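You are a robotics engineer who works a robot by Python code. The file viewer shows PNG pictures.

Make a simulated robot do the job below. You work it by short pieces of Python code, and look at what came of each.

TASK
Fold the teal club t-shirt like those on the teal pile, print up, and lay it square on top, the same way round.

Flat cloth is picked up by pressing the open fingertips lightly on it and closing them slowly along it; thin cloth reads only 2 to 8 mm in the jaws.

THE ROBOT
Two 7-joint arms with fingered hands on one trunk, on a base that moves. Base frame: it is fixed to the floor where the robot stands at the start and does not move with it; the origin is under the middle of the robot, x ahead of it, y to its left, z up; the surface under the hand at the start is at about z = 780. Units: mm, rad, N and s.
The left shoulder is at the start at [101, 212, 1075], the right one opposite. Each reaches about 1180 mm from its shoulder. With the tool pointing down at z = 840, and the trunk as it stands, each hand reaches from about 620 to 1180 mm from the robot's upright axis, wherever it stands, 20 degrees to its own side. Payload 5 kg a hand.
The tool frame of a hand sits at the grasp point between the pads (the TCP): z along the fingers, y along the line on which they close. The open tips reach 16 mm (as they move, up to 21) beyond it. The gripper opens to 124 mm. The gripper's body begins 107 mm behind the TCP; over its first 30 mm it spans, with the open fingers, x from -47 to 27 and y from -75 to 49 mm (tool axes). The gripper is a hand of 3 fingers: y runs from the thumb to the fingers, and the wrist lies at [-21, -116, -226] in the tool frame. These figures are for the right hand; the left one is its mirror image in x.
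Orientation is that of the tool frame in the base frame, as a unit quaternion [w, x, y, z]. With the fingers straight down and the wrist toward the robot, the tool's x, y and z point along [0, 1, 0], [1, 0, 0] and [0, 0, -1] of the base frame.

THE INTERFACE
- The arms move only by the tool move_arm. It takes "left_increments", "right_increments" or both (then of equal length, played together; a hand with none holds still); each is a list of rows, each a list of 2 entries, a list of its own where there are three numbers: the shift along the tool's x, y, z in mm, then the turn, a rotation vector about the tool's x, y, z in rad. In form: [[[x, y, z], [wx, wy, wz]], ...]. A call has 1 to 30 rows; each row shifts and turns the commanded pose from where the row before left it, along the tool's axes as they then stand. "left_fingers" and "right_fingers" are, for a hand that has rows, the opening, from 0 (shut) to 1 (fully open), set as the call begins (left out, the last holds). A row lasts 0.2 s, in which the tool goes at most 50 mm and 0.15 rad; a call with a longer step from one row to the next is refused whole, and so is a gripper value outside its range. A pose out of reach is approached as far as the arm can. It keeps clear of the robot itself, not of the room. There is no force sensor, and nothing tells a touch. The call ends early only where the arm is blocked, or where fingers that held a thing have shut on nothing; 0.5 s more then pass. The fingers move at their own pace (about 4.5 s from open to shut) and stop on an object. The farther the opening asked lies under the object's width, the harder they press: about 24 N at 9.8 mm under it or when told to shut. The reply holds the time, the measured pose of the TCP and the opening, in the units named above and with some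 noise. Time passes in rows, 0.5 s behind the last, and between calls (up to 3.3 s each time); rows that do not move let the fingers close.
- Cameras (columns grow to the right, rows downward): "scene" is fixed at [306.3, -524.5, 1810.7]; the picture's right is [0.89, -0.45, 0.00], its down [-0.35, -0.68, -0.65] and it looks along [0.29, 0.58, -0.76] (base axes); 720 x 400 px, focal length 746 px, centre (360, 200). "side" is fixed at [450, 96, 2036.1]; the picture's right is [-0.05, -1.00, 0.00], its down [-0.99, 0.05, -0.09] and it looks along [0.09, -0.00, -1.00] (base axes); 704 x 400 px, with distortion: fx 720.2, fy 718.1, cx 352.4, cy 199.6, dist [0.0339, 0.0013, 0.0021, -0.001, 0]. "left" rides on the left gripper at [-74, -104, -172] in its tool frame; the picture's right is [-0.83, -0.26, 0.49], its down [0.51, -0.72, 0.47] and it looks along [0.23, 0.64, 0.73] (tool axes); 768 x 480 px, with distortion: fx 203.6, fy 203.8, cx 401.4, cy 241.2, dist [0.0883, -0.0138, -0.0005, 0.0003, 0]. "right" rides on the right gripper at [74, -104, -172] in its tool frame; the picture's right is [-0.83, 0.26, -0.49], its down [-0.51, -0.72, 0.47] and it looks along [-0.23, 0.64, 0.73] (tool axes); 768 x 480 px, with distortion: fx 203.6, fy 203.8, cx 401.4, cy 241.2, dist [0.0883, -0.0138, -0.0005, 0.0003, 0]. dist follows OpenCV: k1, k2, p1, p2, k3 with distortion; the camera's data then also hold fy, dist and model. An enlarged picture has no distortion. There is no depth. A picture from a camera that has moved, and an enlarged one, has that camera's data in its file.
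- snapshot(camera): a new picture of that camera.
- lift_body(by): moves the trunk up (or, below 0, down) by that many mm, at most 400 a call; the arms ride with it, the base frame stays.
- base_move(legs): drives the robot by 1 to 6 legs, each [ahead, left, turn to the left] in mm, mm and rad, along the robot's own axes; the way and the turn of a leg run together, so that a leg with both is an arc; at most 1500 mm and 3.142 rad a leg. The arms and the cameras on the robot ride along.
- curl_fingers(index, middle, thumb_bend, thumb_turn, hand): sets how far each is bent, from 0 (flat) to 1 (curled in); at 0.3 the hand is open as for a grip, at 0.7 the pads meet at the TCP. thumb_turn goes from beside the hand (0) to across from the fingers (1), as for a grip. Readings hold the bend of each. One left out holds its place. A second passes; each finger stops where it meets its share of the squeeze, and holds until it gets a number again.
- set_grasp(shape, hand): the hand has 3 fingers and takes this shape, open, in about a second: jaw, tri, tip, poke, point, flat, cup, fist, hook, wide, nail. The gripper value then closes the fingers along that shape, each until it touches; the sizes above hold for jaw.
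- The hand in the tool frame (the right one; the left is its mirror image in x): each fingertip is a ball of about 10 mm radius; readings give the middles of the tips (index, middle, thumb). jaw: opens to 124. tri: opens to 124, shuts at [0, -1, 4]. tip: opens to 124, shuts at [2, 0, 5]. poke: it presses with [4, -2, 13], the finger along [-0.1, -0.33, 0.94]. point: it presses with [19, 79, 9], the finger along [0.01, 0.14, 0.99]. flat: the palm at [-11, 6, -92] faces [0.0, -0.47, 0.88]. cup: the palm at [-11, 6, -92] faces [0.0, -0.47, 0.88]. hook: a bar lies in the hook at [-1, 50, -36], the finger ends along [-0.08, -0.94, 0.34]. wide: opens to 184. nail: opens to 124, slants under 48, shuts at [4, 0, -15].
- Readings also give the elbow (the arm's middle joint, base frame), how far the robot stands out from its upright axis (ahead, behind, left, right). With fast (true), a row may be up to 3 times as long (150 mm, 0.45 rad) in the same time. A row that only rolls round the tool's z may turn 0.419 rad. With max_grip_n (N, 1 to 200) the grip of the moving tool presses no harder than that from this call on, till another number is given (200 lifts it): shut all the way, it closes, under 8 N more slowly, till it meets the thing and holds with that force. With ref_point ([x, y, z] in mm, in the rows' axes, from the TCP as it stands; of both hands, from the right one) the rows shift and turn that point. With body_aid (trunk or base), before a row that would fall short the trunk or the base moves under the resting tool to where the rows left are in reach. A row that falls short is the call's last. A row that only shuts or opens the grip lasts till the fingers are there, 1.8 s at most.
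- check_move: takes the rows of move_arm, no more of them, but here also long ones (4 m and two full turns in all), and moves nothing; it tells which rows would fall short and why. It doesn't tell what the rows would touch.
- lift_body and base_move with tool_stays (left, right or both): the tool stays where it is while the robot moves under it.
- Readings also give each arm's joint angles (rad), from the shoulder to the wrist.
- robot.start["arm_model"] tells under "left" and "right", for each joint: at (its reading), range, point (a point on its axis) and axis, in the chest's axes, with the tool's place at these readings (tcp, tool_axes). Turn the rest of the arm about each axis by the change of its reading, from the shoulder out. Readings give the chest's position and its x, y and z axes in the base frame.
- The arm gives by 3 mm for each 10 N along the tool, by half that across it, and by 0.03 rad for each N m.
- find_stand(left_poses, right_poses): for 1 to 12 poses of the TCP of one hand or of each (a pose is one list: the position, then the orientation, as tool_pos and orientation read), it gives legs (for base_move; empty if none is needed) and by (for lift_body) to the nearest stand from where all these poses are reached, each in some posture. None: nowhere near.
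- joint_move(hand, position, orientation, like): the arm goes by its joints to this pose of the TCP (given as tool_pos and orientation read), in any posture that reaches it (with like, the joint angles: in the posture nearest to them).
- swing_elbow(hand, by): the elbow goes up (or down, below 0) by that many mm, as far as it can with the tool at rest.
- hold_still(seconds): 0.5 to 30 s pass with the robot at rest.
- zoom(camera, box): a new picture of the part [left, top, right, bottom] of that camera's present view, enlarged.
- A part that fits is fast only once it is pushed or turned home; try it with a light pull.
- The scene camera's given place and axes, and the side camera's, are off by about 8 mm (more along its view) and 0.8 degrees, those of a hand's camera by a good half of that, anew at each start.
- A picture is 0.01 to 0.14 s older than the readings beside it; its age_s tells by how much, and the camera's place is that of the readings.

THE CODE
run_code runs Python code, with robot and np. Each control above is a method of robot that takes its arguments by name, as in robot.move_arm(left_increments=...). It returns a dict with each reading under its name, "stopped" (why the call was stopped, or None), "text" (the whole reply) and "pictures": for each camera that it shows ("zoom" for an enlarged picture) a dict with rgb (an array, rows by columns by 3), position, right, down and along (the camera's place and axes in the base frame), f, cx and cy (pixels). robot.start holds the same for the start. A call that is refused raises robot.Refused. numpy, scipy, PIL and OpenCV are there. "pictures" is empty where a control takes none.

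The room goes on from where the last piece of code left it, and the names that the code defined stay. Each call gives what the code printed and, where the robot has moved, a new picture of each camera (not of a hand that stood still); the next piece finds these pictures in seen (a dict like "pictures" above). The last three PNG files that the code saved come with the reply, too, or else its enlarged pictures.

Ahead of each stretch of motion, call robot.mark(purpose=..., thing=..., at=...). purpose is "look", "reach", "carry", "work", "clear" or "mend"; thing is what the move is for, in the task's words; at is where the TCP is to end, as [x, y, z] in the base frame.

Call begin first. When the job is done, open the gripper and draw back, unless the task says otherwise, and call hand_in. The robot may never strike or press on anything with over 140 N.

Request:
begin()

```text
The code runs in /workdir/runs/start0.
time: 0.0
left_tool_pos: [542.9, 342.2, 1014.9]
left_orientation: [-0.002, 0.707, 0.707, -0.002]
left_width: 123.6
left_shape: jaw
left_bend: [0.3, 0.3, 0.3, 0.97]
left_fingertips: [[-9.4, 71.4, 4.2], [15.7, 70.9, 5.6], [0.2, -72.9, 2.8]]
left_joint angles: [1.353, 1.197, -0.073, 2.412, 1.318, -1.848, 0.833]
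left_elbow: [243.9, 655.9, 964.1]
right_tool_pos: [669.7, -167.7, 1016.8]
right_orientation: [-0.003, 0.705, 0.71, 0.001]
right_width: 123.6
right_shape: jaw
right_bend: [0.3, 0.3, 0.3, 0.97]
right_fingertips: [[8.2, 71.1, 4.4], [-15.4, 72.0, 5.0], [-0.6, -72.7, 1.2]]
right_joint angles: [2.164, 0.93, -1.098, 2.197, -1.951, 1.703, -2.0]
right_elbow: [413.0, -576.1, 1076.9]
trunk travel left (down, up): [-263.0, 300.0]
robot x, y, heading: [0.7, 3.8, 0.001]
stands out: [770.0, 300.0, 750.0, 660.0]
chest position: [85.4, 0.2, 1087.0]
chest axes: [[0.8016, 0.0, -0.5979], [0.0001, 1.0, 0.0], [0.5979, 0.0, 0.8016]]
at 0 s; pictures: scene, right, left, side
```

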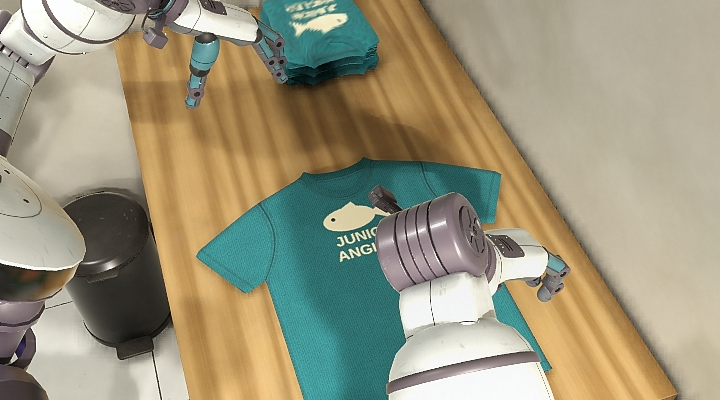

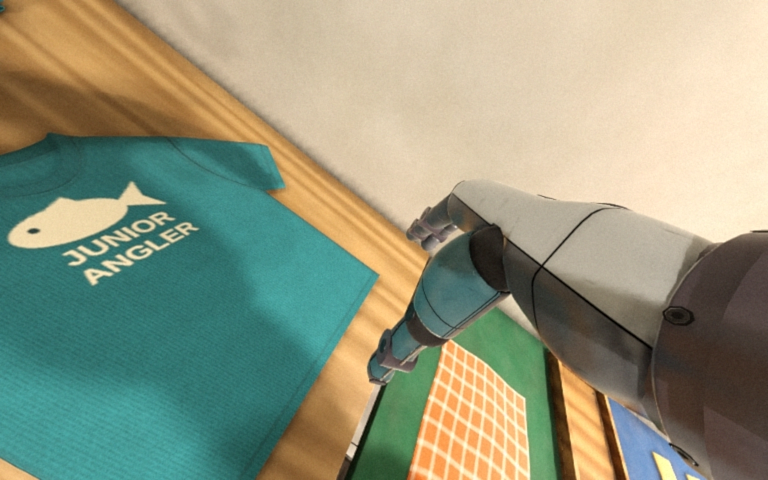

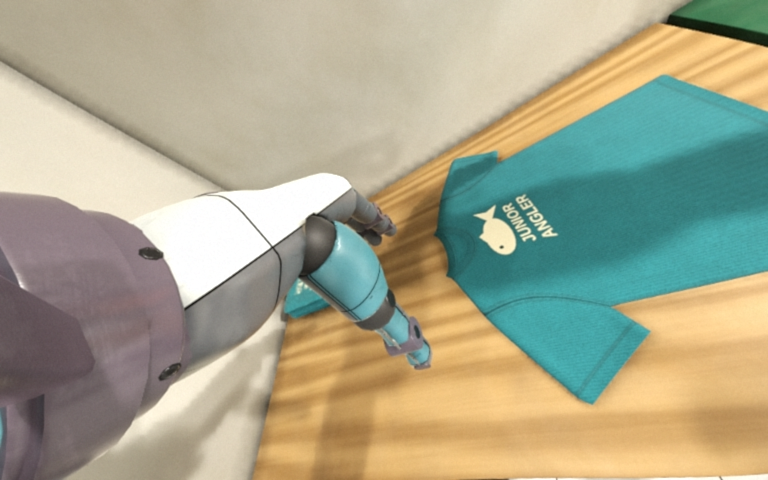

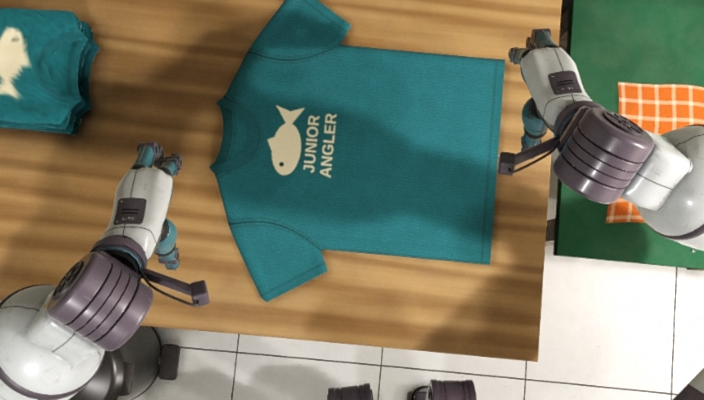

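```python
import numpy as np, cv2, json
from PIL import Image
s=robot.start
print(s.keys())
print({k:v for k,v in s.items() if k not in('pictures','text')})
for k,p in s['pictures'].items():
    print(k,{a:(b if a!='rgb' else b.shape) for a,b in p.items()})
z1=robot.zoom(camera='scene',box=[240,0,400,100])
z2=robot.zoom(camera='side',box=[0,0,180,150])
z3=robot.zoom(camera='left',box=[260,250,380,340])
```

```text
dict_keys(['stopped', 'text', 'time', 'left_tool_pos', 'left_orientation', 'left_width', 'left_shape', 'left_bend', 'left_fingertips', 'left_joint angles', 'left_elbow', 'right_tool_pos', 'right_orientation', 'right_width', 'right_shape', 'right_bend', 'right_fingertips', 'right_joint angles', 'right_elbow', 'trunk travel left (down, up)', 'robot x, y, heading', 'stands out', 'chest position', 'chest axes', 'pictures', 'arm_model'])
{'stopped': None, 'time': 0.0, 'left_tool_pos': [542.9, 342.2, 1014.9], 'left_orientation': [-0.002, 0.707, 0.707, -0.002], 'left_width': 123.6, 'left_shape': 'jaw', 'left_bend': [0.3, 0.3, 0.3, 0.97], 'left_fingertips': [[-9.4, 71.4, 4.2], [15.7, 70.9, 5.6], [0.2, -72.9, 2.8]], 'left_joint angles': [1.353, 1.197, -0.073, 2.412, 1.318, -1.848, 0.833], 'left_elbow': [243.9, 655.9, 964.1], 'right_tool_pos': [669.7, -167.7, 1016.8], 'right_orientation': [-0.003, 0.705, 0.71, 0.001], 'right_width': 123.6, 'right_shape': 'jaw', 'right_bend': [0.3, 0.3, 0.3, 0.97], 'right_fingertips': [[8.2, 71.1, 4.4], [-15.4, 72.0, 5.0], [-0.6, -72.7, 1.2]], 'right_joint angles': [2.164, 0.93, -1.098, 2.197, -1.951, 1.703, -2.0], 'right_elbow': [413.0, -576.1, 1076.9], 'trunk travel left (down, up)': [-263.0, 300.0], 'robot x, y, heading': [0.7, 3.8, 0.001], 'stands out': [770.0, 300.0, 750.0, 660.0], 'chest position': [85.4, 0.2, 1087.0], 'chest axes':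 [[0.8016, 0.0, -0.5979], [0.0001, 1.0, 0.0], [0.5979, 0.0, 0.8016]], 'arm_model': {'left': {'at': [1.35211, 1.19747, -0.0733, 2.41117, 1.3186, -1.84778, 0.83252], 'range': [[-1.15192, 2.96706], [-0.40143, 2.56563], [-2.56563, 2.56563], [0.03491, 2.51327], [-2.86234, 2.86234], [-2.00713, 2.00713], [-3.00197, 3.00197]], 'point': [[20.0, 127.9, 0.0], [20.0, 211.7, 0.0], [71.1, 345.4, -11.4], [200.5, 656.2, -3.4], [205.8, 577.3, 119.0], [182.8, 363.6, 328.8], [235.5, 363.6, 313.1]], 'axis': [[0.0, -1.0, 0.0], [0.217, 0.0, 0.9762], [-0.3561, -0.9311, 0.0792], [0.8906, -0.3638, -0.273], [0.0765, 0.7114, -0.6986], [-0.2119, -0.6731, -0.7086], [-0.9581, 0.0, 0.2865]], 'slides': [False, False, False, False, False, False, False], 'tcp': [409.8, 342.3, 215.8], 'tool_axes': [[-0.0001, 1.0, -0.0001], [0.8054, 0.0001, 0.5927], [0.5927, -0.0001, -0.8054]]}, 'right': {'at': [2.16438, 0.93096, -1.09851, 2.19789, -1.95075, 1.70274, -2.00032], 'range': [[-1.15192, 2.96706], [-0.40143, 2.56563], [-2.56563, 2.56563], [0.03491, 2.51327], [-2.86234, 2.86234], [-2.00713, 2.00713], [-3.00197, 3.00197]], 'point': [[20.0, -128.0, 0.0], [20.0, -211.7, 0.0], [91.0, -326.9, 47.9], [268.9, -576.4, 187.7], [288.0, -461.2, 274.9], [282.9, -190.5, 404.9], [335.7, -190.1, 389.4]], 'axis': [[0.0, -1.0, 0.0], [0.5594, 0.0, -0.8289], [0.4949, -0.8022, 0.334], [-0.8006, -0.2716, 0.5341], [-0.017, 0.9013, 0.4329], [-0.2593, 0.4141, -0.8725], [0.9595, 0.0074, -0.2816]], 'slides': [False, False, False, False, False, False, False], 'tcp': [510.2, -167.4, 293.1], 'tool_axes': [[-0.0078, 1.0, -0.0003], [0.8024, 0.0065, 0.5968], [0.5968, 0.0044, -0.8024]]}}}
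scene {'position': array([ 306.3, -524.5, 1810.7]), 'right': array([ 0.8911, -0.4538,  0.    ]), 'down': array([-0.3454, -0.6782, -0.6487]), 'along': array([ 0.2944,  0.578 , -0.7611]), 'f': 746.4, 'cx': 360.0, 'cy': 200.0, 'age_s': 0.114, 'rgb': (400, 720, 3)}
right {'position': array([ 565.2,  -95.3, 1189.1]), 'right': array([ 0.2687, -0.8302,  0.4885]), 'down': array([-0.7192, -0.5102, -0.4715]), 'along': array([ 0.6406, -0.2247, -0.7342]), 'f': 203.6, 'cx': 401.4, 'cy': 241.2, 'fy': 203.8, 'dist': array([ 0.0883, -0.0138, -0.0005,  0.0003,  0.    ]), 'model': 'radial', 'age_s': 0.028, 'rgb': (480, 768, 3)}
left {'position': array([ 440.2,  268.1, 1186.3]), 'right': array([-0.2651, -0.8307, -0.4896]), 'down': array([-0.7253,  0.5063, -0.4664]), 'along': array([ 0.6353,  0.2315, -0.7368]), 'f': 203.6, 'cx': 401.4, 'cy': 241.2, 'fy': 203.8, 'dist': array([ 0.0883, -0.0138, -0.0005,  0.0003,  0.    ]), 'model': 'radial', 'age_s': 0.023, 'rgb': (480, 768, 3)}
side {'position': array([ 450. ,   96. , 2036.1]), 'right': array([-0.0465, -0.9989,  0.    ]), 'down': array([-0.9946,  0.0463, -0.0929]), 'along': array([ 0.0928, -0.0043, -0.9957]), 'f': 720.2, 'cx': 352.4, 'cy': 199.6, 'fy': 718.1, 'dist': array([ 0.0339,  0.0013,  0.0021, -0.001 ,  0.    ]), 'model': 'radial', 'age_s': 0.117, 'rgb': (400, 704, 3)}
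at 0 s; pictures: 002_zoom.png, 003_zoom.png, 004_zoom.png
```

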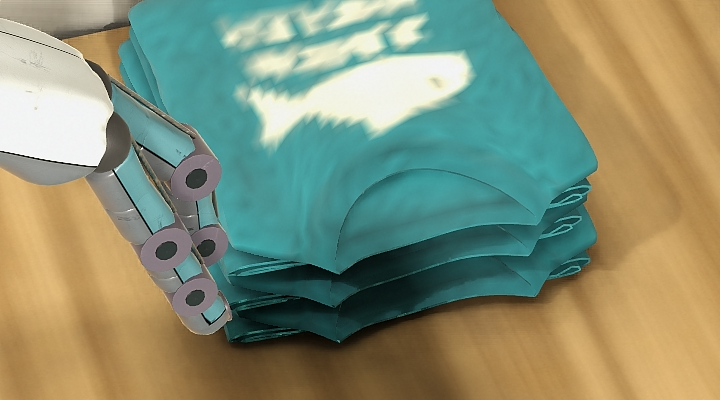

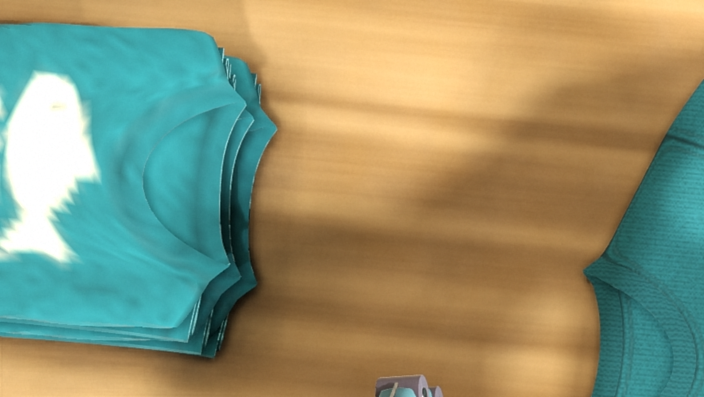

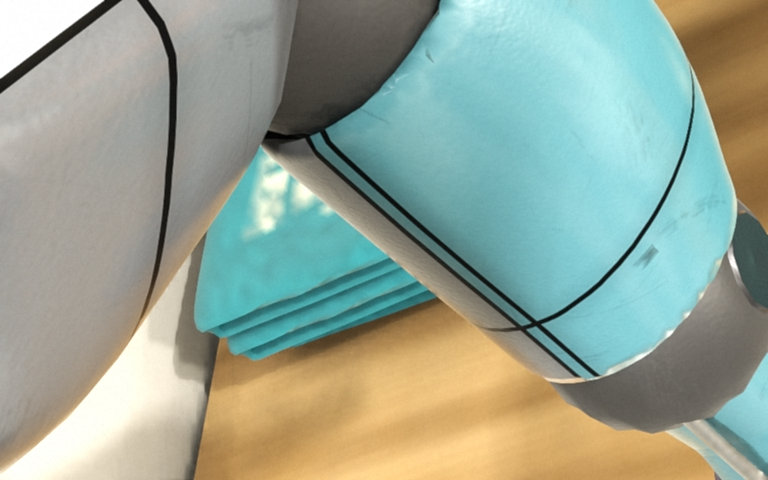

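```python
def ray(p,u,v):
    f=p['f']; fy=p.get('fy',f)
    K=np.array([[f,0,p['cx']],[0,fy,p['cy']],[0,0,1.]])
    d=p.get('dist',None)
    if d is None: d=np.zeros(5)
    xy=cv2.undistortPointsIter(np.array([[[u,v]]],float),K,np.array(d,float),None,None,(cv2.TERM_CRITERIA_COUNT|cv2.TERM_CRITERIA_EPS,50,1e-9))[0,0]
    r=xy[0]*np.array(p['right'])+xy[1]*np.array(p['down'])+np.array(p['along'])
    return np.array(p['position'],float),r/np.linalg.norm(r)
def onz(p,u,v,z=780):
    o,r=ray(p,u,v); return o+r*(z-o[2])/r[2]
def proj(p,X):
    X=np.atleast_2d(np.array(X,float))-np.array(p['position'])
    c=np.stack([X@np.array(p['right']),X@np.array(p['down']),X@np.array(p['along'])],1)
    x=c[:,0]/c[:,2]; y=c[:,1]/c[:,2]
    d=p.get('dist',None)
    if d is not None:
        r2=x*x+y*y; k=1+d[0]*r2+d[1]*r2*r2+d[4]*r2**3
        x,y=x*k+2*d[2]*x*y+d[3]*(r2+2*x*x), y*k+d[2]*(r2+2*y*y)+2*d[3]*x*y
    uv=np.stack([p['f']*x+p['cx'],p.get('fy',p['f'])*y+p['cy']],1)
    uv[c[:,2]<=0]=-1e4
    return uv
def tri(*obs):
    A=np.zeros((3,3));b=np.zeros(3)
    for p,u,v in obs:
        o,r=ray(p,u,v); M=np.eye(3)-np.outer(r,r); A+=M;b+=M@o
    X=np.linalg.solve(A,b)
    return X,[np.round(proj(p,X)[0]-[u,v],1) for p,u,v in obs]
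def ortho(p,z=780,xr=(200,1000),yr=(-400,1000),sc=1.0,grid=True):
    # picture: up=+x, left=+y
    xs=np.arange(xr[1],xr[0],-1/sc); ys=np.arange(yr[1],yr[0],-1/sc)
    Y,X=np.meshgrid(ys,xs)
    uv=proj(p,np.stack([X.ravel(),Y.ravel(),np.full(X.size,z)],1)).astype(np.float32)
    if p.get('dist',None) is not None:
        P=np.stack([X.ravel(),Y.ravel(),np.full(X.size,z)],1)-p['position']
        r=np.hypot(P@p['right'],P@p['down'])/np.maximum(P@p['along'],1e-6)
        uv[r>2.15]=-1e4
    im=cv2.remap(np.ascontiguousarray(p['rgb']),uv[:,0].reshape(X.shape),uv[:,1].reshape(X.shape),cv2.INTER_CUBIC)
    if grid:
        ov=im.copy()
        for x in range(int(np.ceil(xr[0]/50)*50),xr[1],50):
            r=int(round((xr[1]-x)*sc)); cv2.line(ov,(0,r),(im.shape[1],r),(255,255,255) if x%100==0 else (0,0,0),1)
        for y in range(int(np.ceil(yr[0]/50)*50),yr[1],50):
            c=int(round((yr[1]-y)*sc)); cv2.line(ov,(c,0),(c,im.shape[0]),(255,255,255) if y%100==0 else (0,0,0),1)
        im=cv2.addWeighted(ov,0.3,im,0.7,0)
        for x in range(int(np.ceil(xr[0]/100)*100),xr[1],100):
            cv2.putText(im,str(x),(2,int(round((xr[1]-x)*sc))-2),0,0.45,(255,255,0),1)
        for y in range(int(np.ceil(yr[0]/100)*100),yr[1],100):
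            cv2.putText(im,str(y),(int(round((yr[1]-y)*sc))+2,12),0,0.45,(255,255,0),1)
    return im
def save(im,n): Image.fromarray(im).save(n)
P0=robot.start['pictures']
save(ortho(P0['side']),'o_side.png'); save(ortho(P0['scene']),'o_scene.png'); save(ortho(P0['left']),'o_left.png')
```

```text
at 0 s; pictures: o_side.png, o_scene.png, o_left.png
```

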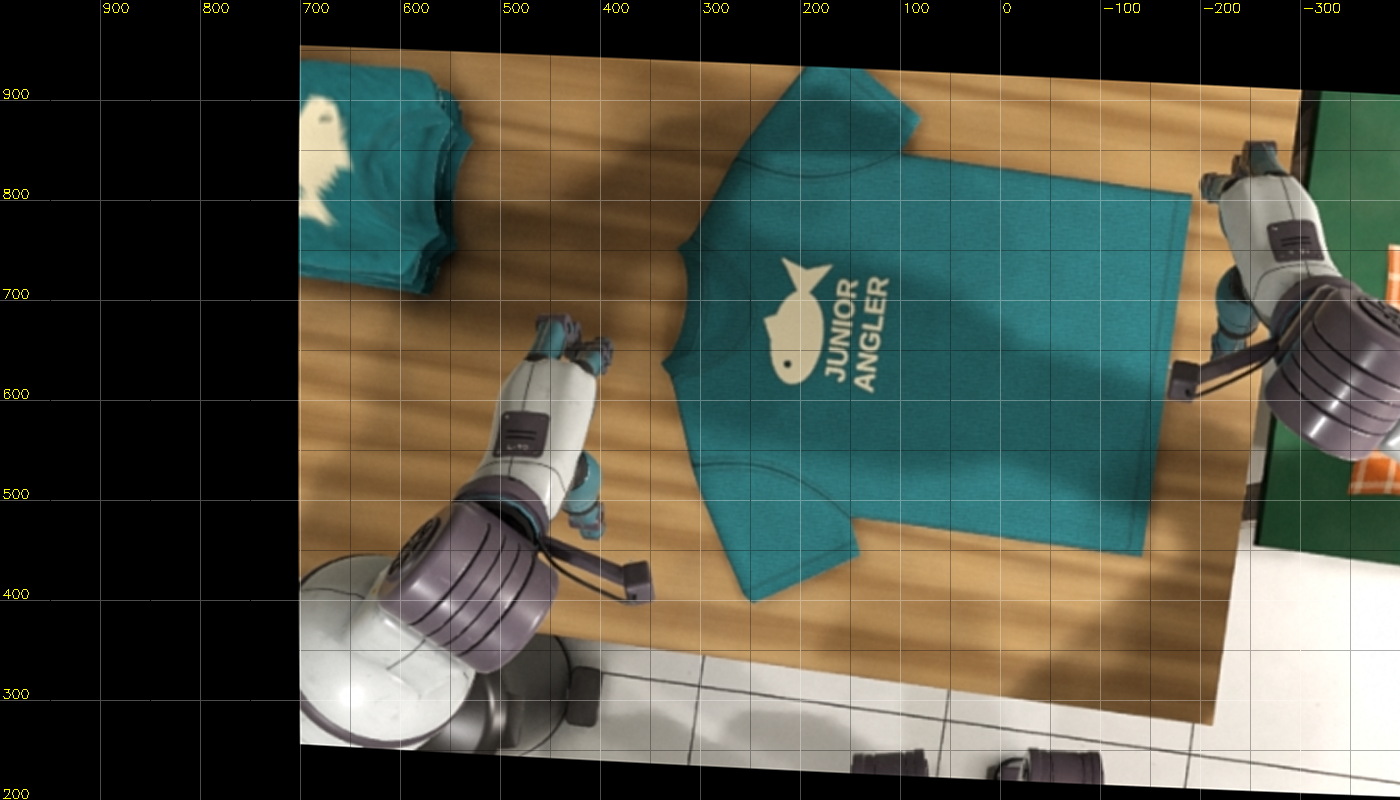

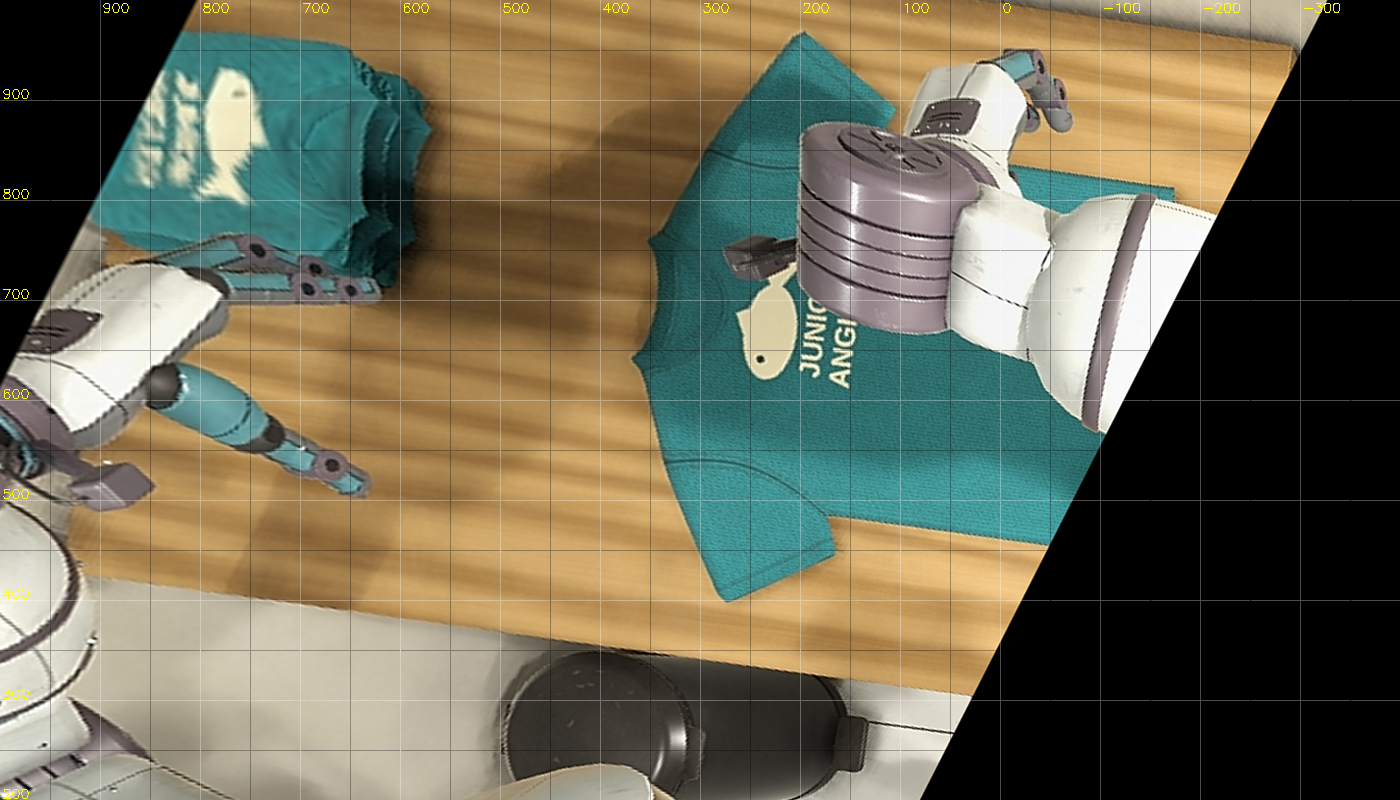

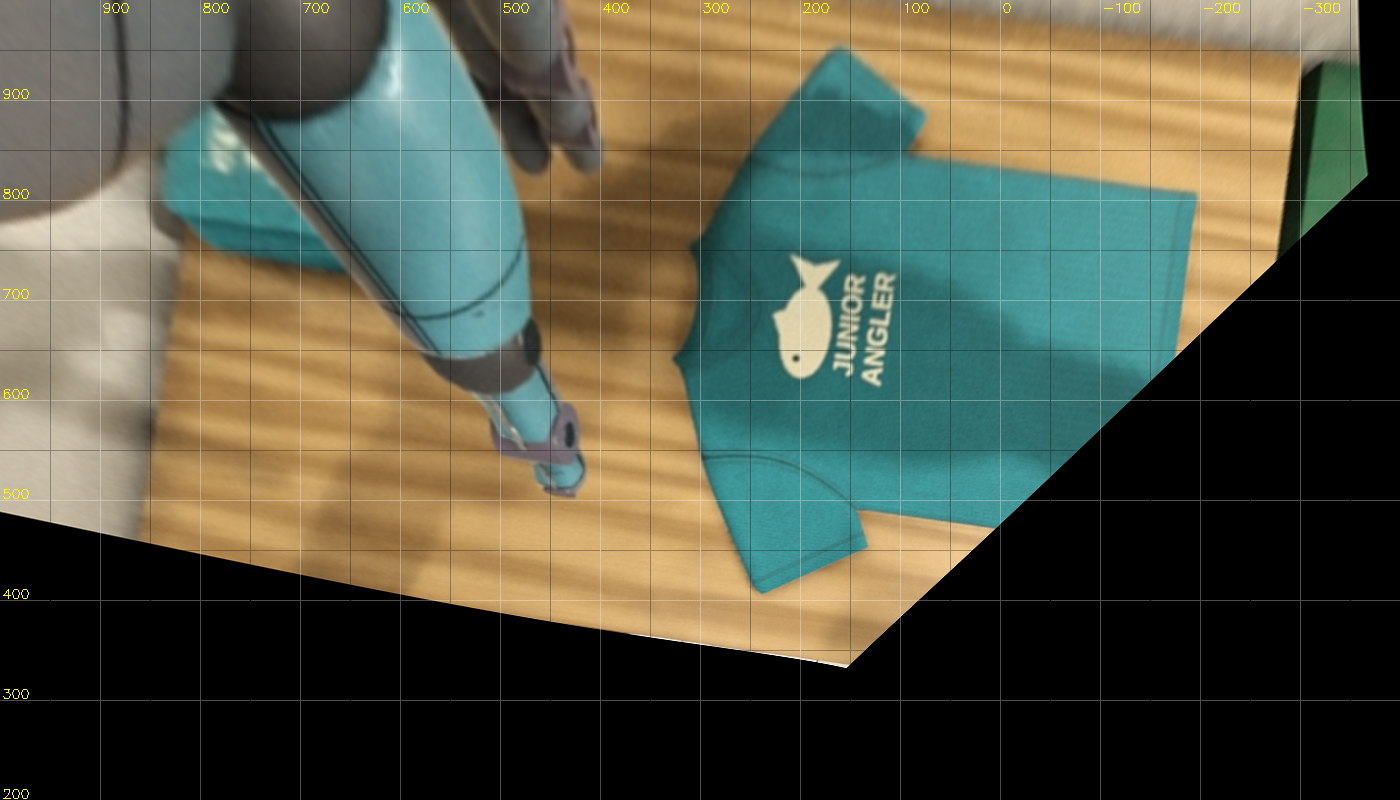

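```python
za=robot.zoom(camera='scene',box=[320,30,400,95])
zb=robot.zoom(camera='scene',box=[255,35,335,95])
zc=robot.zoom(camera='scene',box=[225,0,345,66])
```

```text
at 0 s; pictures: 005_zoom.png, 006_zoom.png, 007_zoom.png
```

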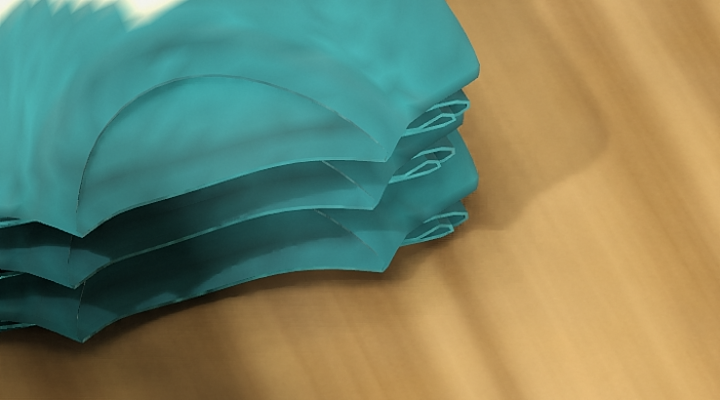

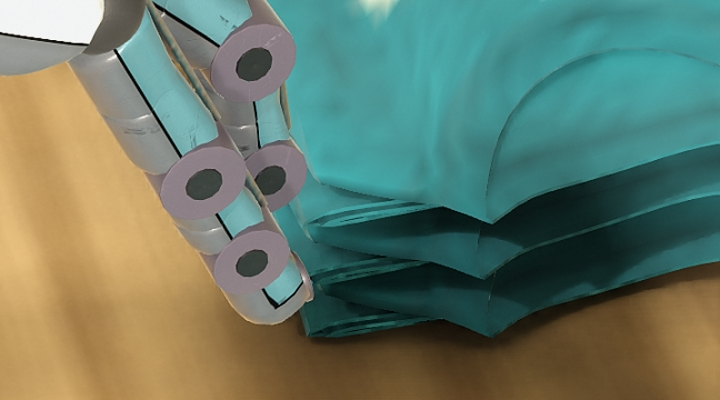

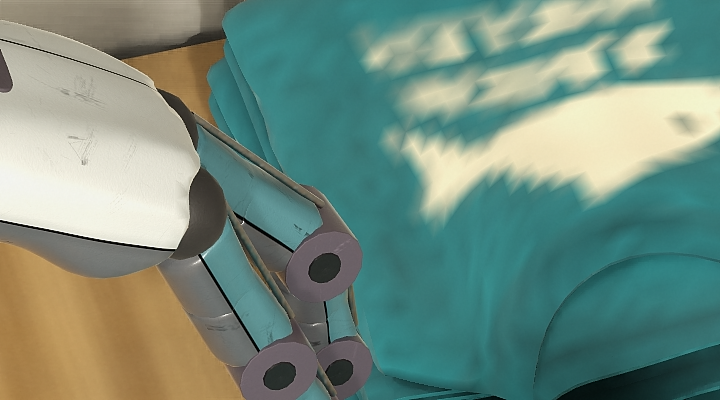

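```python
zd=robot.zoom(camera='side',box=[0,0,120,70])
ze=robot.zoom(camera='side',box=[0,70,120,140])
zf=robot.zoom(camera='left',box=[270,270,340,330])
```

```text
at 0 s; pictures: 008_zoom.png, 009_zoom.png, 010_zoom.png
```

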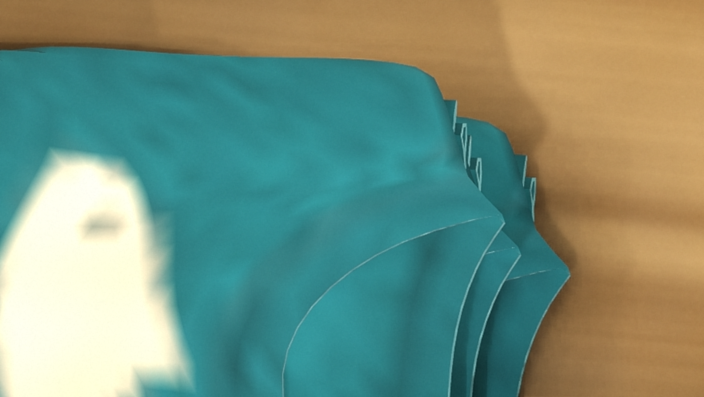

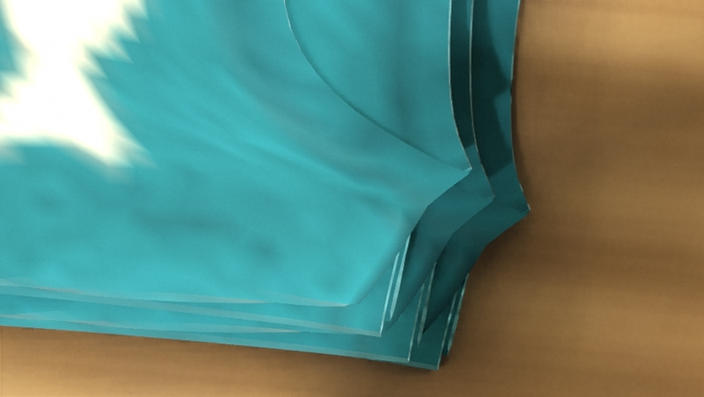

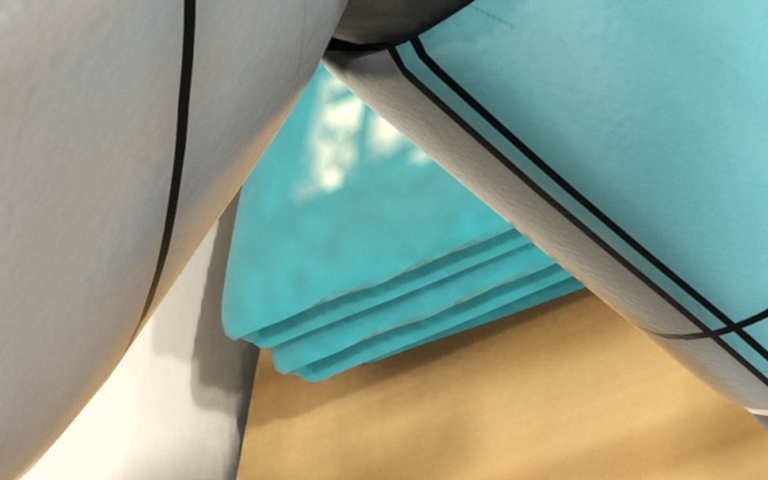

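```python
zg=robot.zoom(camera='scene',box=[280,145,400,212])
zh=robot.zoom(camera='scene',box=[180,215,320,305])
zi=robot.zoom(camera='right',box=[290,230,410,330])
```

```text
at 0 s; pictures: 011_zoom.png, 012_zoom.png, 013_zoom.png
```

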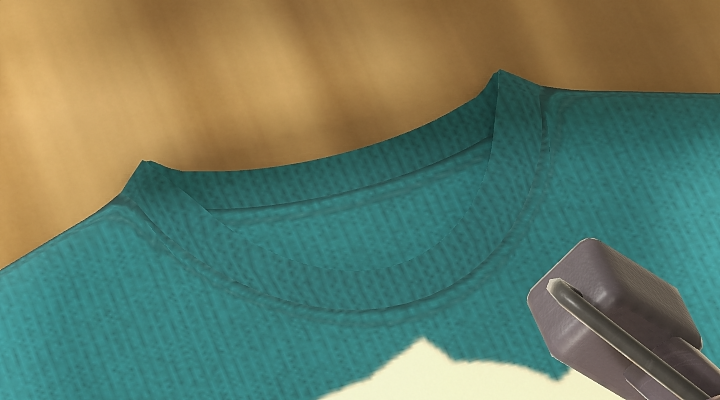

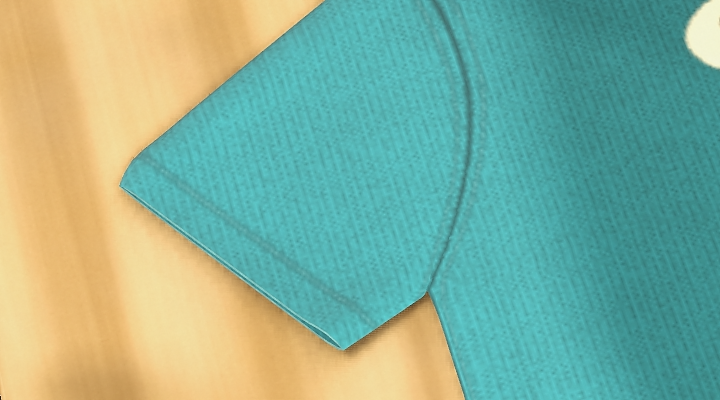

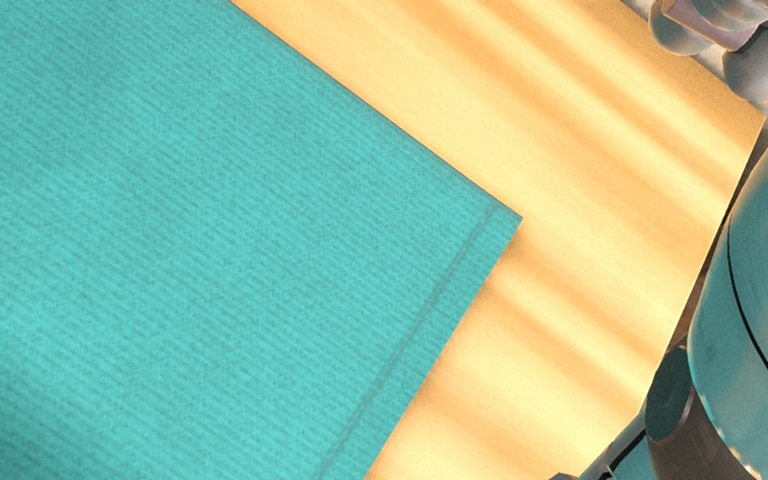

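```python
def hires(cam,box,nx,ny):
    # mosaic of zooms -> list of pictures
    out=[]
    l,t,r,b=box
    for j in range(ny):
        for i in range(nx):
            bx=[l+(r-l)*i/nx,t+(b-t)*j/ny,l+(r-l)*(i+1)/nx,t+(b-t)*(j+1)/ny]
            out.append(robot.zoom(camera=cam,box=[int(round(v)) for v in bx])['pictures']['zoom'])
    return out
print({k:v for k,v in zg['pictures']['zoom'].items() if k!='rgb'})
print({k:v for k,v in zi['pictures']['zoom'].items() if k!='rgb'})
print({k:v for k,v in ze['pictures']['zoom'].items() if k!='rgb'})
import os; print(os.listdir('.'))
```

```text
{'position': array([ 306.3, -524.5, 1810.7]), 'right': array([ 0.8911, -0.4538,  0.    ]), 'down': array([-0.3454, -0.6782, -0.6487]), 'along': array([ 0.2944,  0.578 , -0.7611]), 'f': 4456.2, 'cx': 479.4, 'cy': 328.4, 'age_s': 0.114}
{'position': array([ 565.2,  -95.3, 1189.1]), 'right': array([ 0.2687, -0.8302,  0.4885]), 'down': array([-0.7192, -0.5102, -0.4715]), 'along': array([ 0.6406, -0.2247, -0.7342]), 'f': 991.1, 'cx': 627.9, 'cy': 54.5, 'age_s': 0.028}
{'position': array([ 450. ,   96. , 2036.1]), 'right': array([-0.0465, -0.9989,  0.    ]), 'down': array([-0.9946,  0.0463, -0.0929]), 'along': array([ 0.0928, -0.0043, -0.9957]), 'f': 4082.5, 'cx': 1996.9, 'cy': 734.8, 'age_s': 0.117}
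['now.json', '.link', 'o_scene.png', '.new', '.mark', 'o_left.png', '.shown', 'printed.txt', 'pics', 'o_side.png']
at 0 s; pictures: none, as the robot has not moved
```

```python
def ortho_multi(ps,z=780,xr=(200,1000),yr=(-400,1000),sc=1.0,grid=True):
    xs=np.arange(xr[1],xr[0],-1/sc); ys=np.arange(yr[1],yr[0],-1/sc)
    Y,X=np.meshgrid(ys,xs); PP=np.stack([X.ravel(),Y.ravel(),np.full(X.size,z)],1)
    im=np.zeros(X.shape+(3,),np.uint8)
    for p in ps:
        uv=proj(p,PP).astype(np.float32); h,w=p['rgb'].shape[:2]
        ok=((uv[:,0]>=-0.5)&(uv[:,0]<=w-0.5)&(uv[:,1]>=-0.5)&(uv[:,1]<=h-0.5))
        if p.get('dist',None) is not None:
            Q=PP-p['position']; ok&=np.hypot(Q@p['right'],Q@p['down'])/np.maximum(Q@p['along'],1e-6)<2.15
        ok=ok.reshape(X.shape)
        t=cv2.remap(np.ascontiguousarray(p['rgb']),uv[:,0].reshape(X.shape)-0.5,uv[:,1].reshape(X.shape)-0.5,cv2.INTER_LINEAR,borderMode=cv2.BORDER_REPLICATE)
        im[ok]=t[ok]
    if grid:
        ov=im.copy()
        for x in range(int(np.ceil(xr[0]/50)*50),xr[1],50):
            r=int(round((xr[1]-x)*sc)); cv2.line(ov,(0,r),(im.shape[1],r),(255,255,255) if x%100==0 else (0,0,0),1)
        for y in range(int(np.ceil(yr[0]/50)*50),yr[1],50):
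            c=int(round((yr[1]-y)*sc)); cv2.line(ov,(c,0),(c,im.shape[0]),(255,255,255) if y%100==0 else (0,0,0),1)
        im=cv2.addWeighted(ov,0.25,im,0.75,0)
        for x in range(int(np.ceil(xr[0]/100)*100),xr[1],100):
            cv2.putText(im,str(x),(2,int(round((xr[1]-x)*sc))-2),0,0.45,(255,255,0),1)
        for y in range(int(np.ceil(yr[0]/100)*100),yr[1],100):
            cv2.putText(im,str(y),(int(round((yr[1]-y)*sc))+2,12),0,0.45,(255,255,0),1)
    return im
HS=hires('side',[0,0,704,400],3,3)
HC=hires('scene',[0,0,720,400],3,3)
HR=hires('right',[0,100,420,480],2,3)
HL=hires('left',[400,20,768,440],2,3)
kw=dict(xr=(250,1000),yr=(-350,400),sc=1.5)
save(ortho_multi([P0['side']]+HS,**kw),'a.png'); save(ortho_multi([P0['right']]+HR,**kw),'b.png'); save(ortho_multi([P0['left']]+HL,**kw),'c.png')
```

```text
at 0 s; pictures: a.png, b.png, c.png
```

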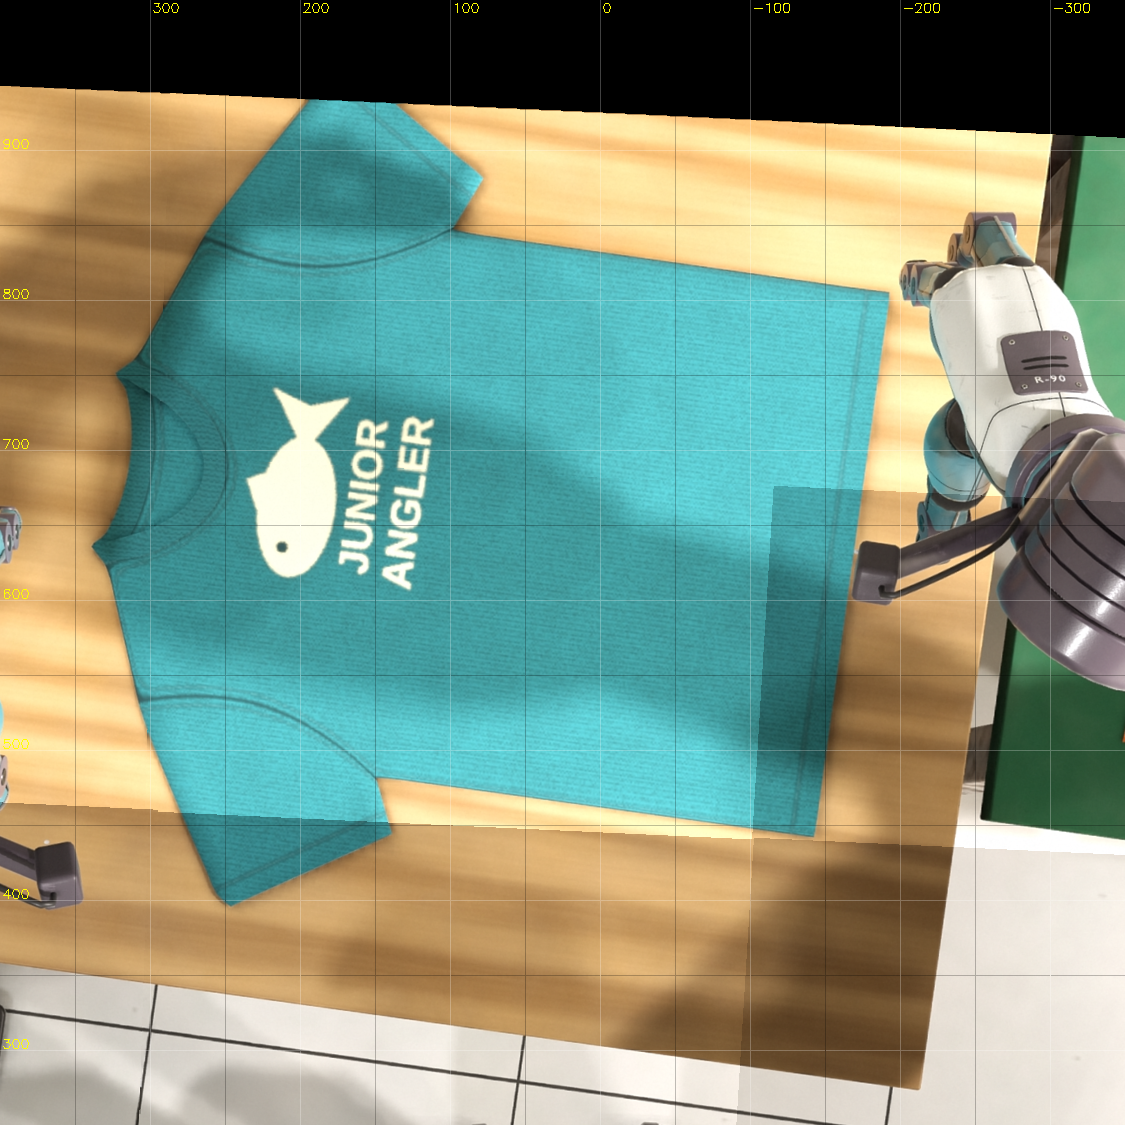

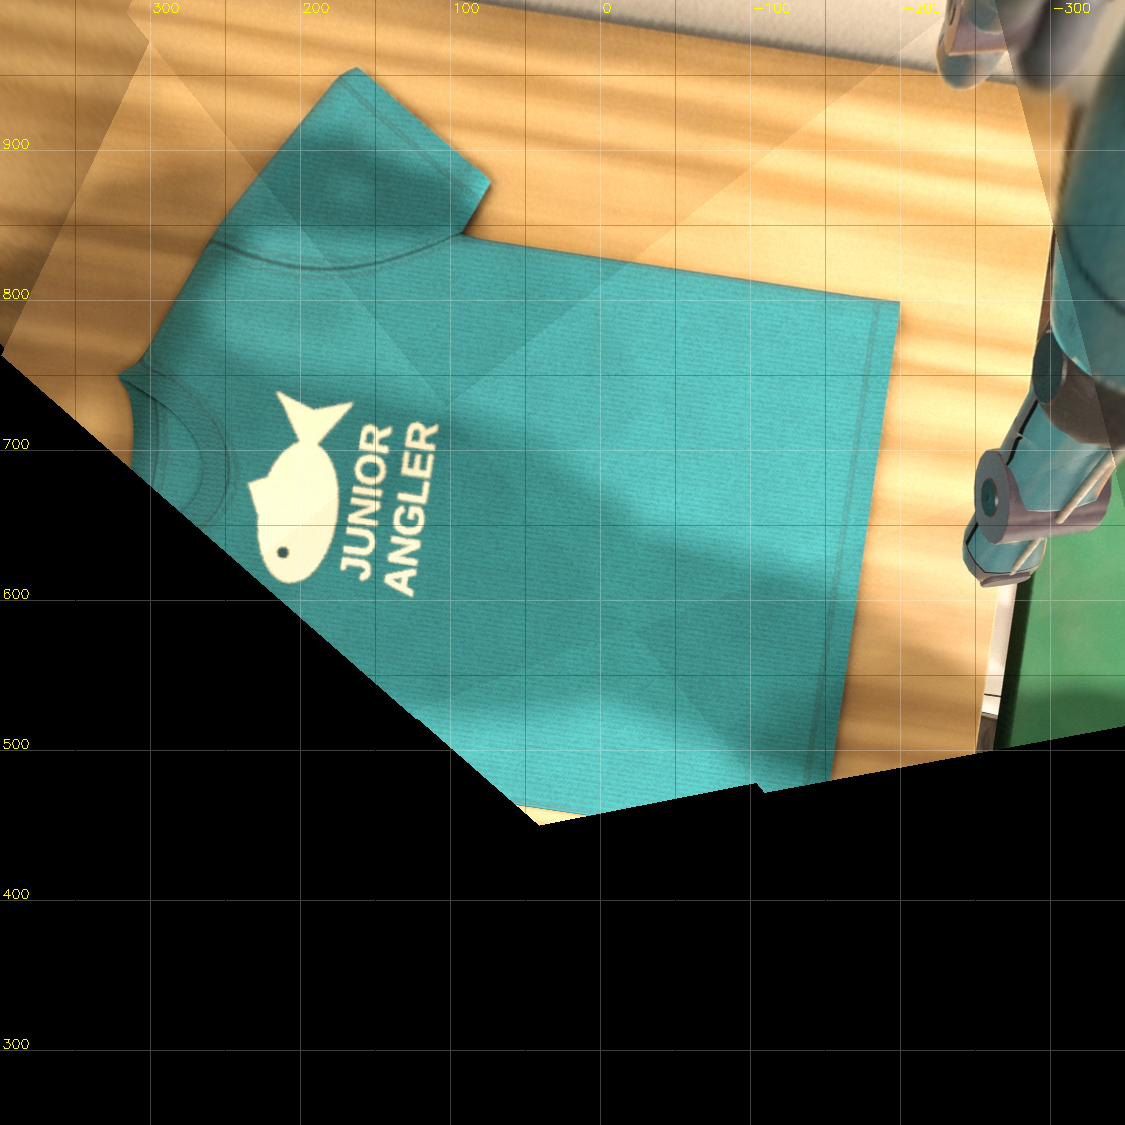

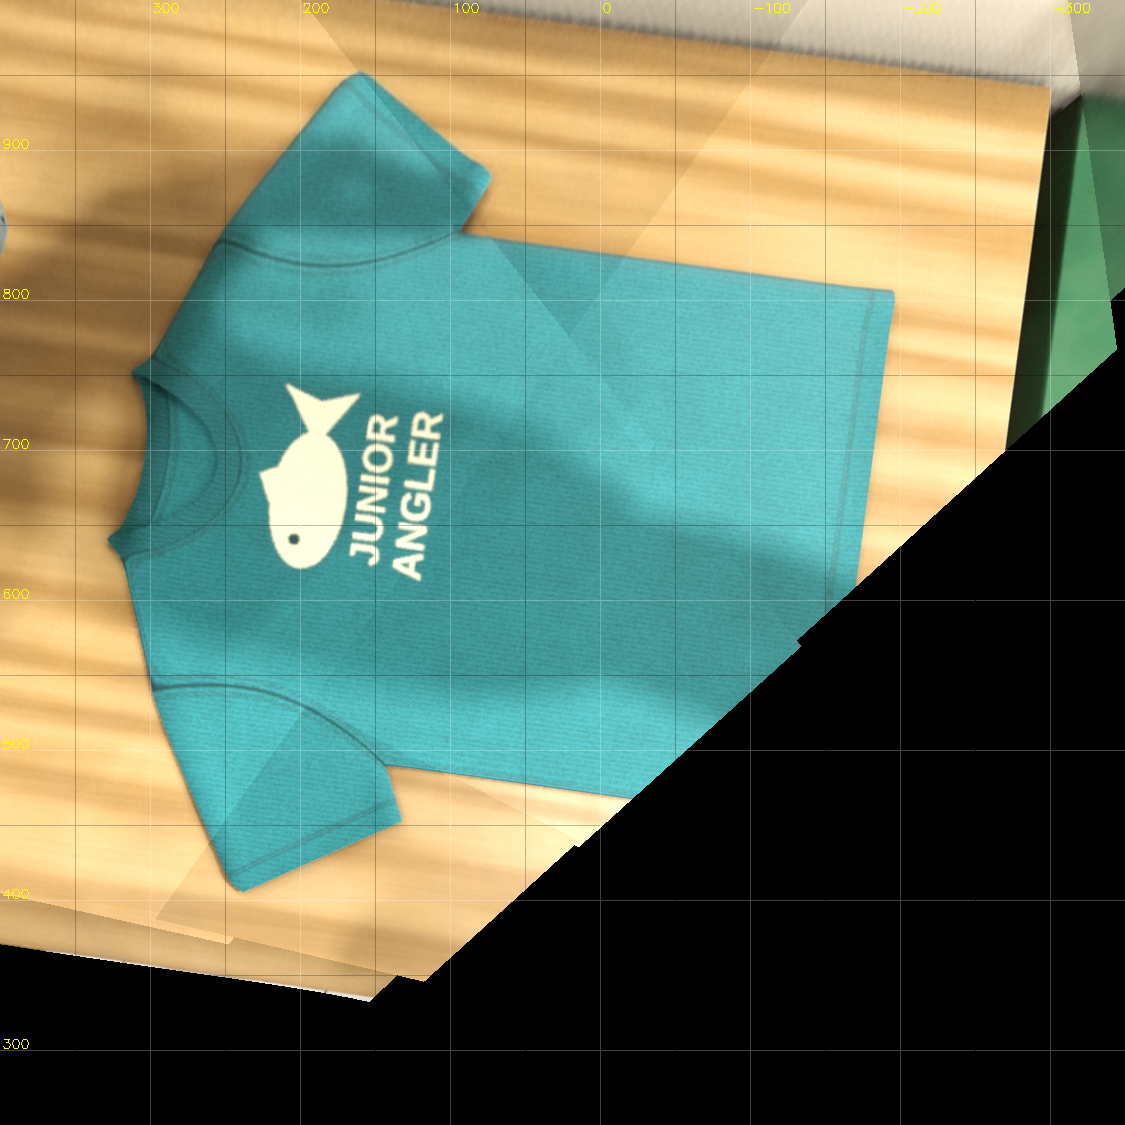

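```python
from scipy.spatial.transform import Rotation as Rot
def q2R(q): return Rot.from_quat([q[1],q[2],q[3],q[0]]).as_matrix()
def R2q(R):
    q=Rot.from_matrix(R).as_quat(); return [q[3],q[0],q[1],q[2]]
def tips(st,h):
    R=q2R(st[h+'_orientation']); return np.array(st[h+'_tool_pos'])+np.array(st[h+'_fingertips'])@R.T
save(ortho_multi([P0['scene']]+HC,**kw),'a.png')
def zoom_at(cam,X,half=25,pic=None):
    p=pic or P0[cam]; u,v=proj(p,X)[0]; h,w=p['rgb'].shape[:2]
    hw=half*w/h
    l=int(np.clip(u-hw,0,w-2*hw)); t=int(np.clip(v-half,0,h-2*half))
    return robot.zoom(camera=cam,box=[l,t,int(l+2*hw),int(t+2*half)])['pictures']['zoom']
def marks(p,pts,r=None,col=(255,0,0)):
    im=p['rgb'].copy()
    for X in pts:
        u,v=proj(p,X)[0]; d=(np.array(X)-p['position'])@p['along']
        rr=int(p['f']*(r or 10)/d)
        cv2.circle(im,(int(u),int(v)),max(rr,1),col,1); cv2.circle(im,(int(u),int(v)),1,col,-1)
    return im
TL=tips(s,'left'); TR=tips(s,'right')
A=zoom_at('scene',TL.mean(0),40); B=zoom_at('scene',TR[:2].mean(0),34)
C=zoom_at('side',TL.mean(0)-[20,0,0],75); D=zoom_at('side',TR.mean(0)-[20,0,0],75)
save(np.vstack([marks(A,TL),marks(B,TR)]),'b.png'); save(np.vstack([marks(C,TL),marks(D,TR)]),'c.png')
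print(A['rgb'].shape,B['rgb'].shape,C['rgb'].shape,D['rgb'].shape)
```

```text
(400, 720, 3) (400, 720, 3) (397, 704, 3) (397, 704, 3)
at 0 s; pictures: a.png, b.png, c.png
```

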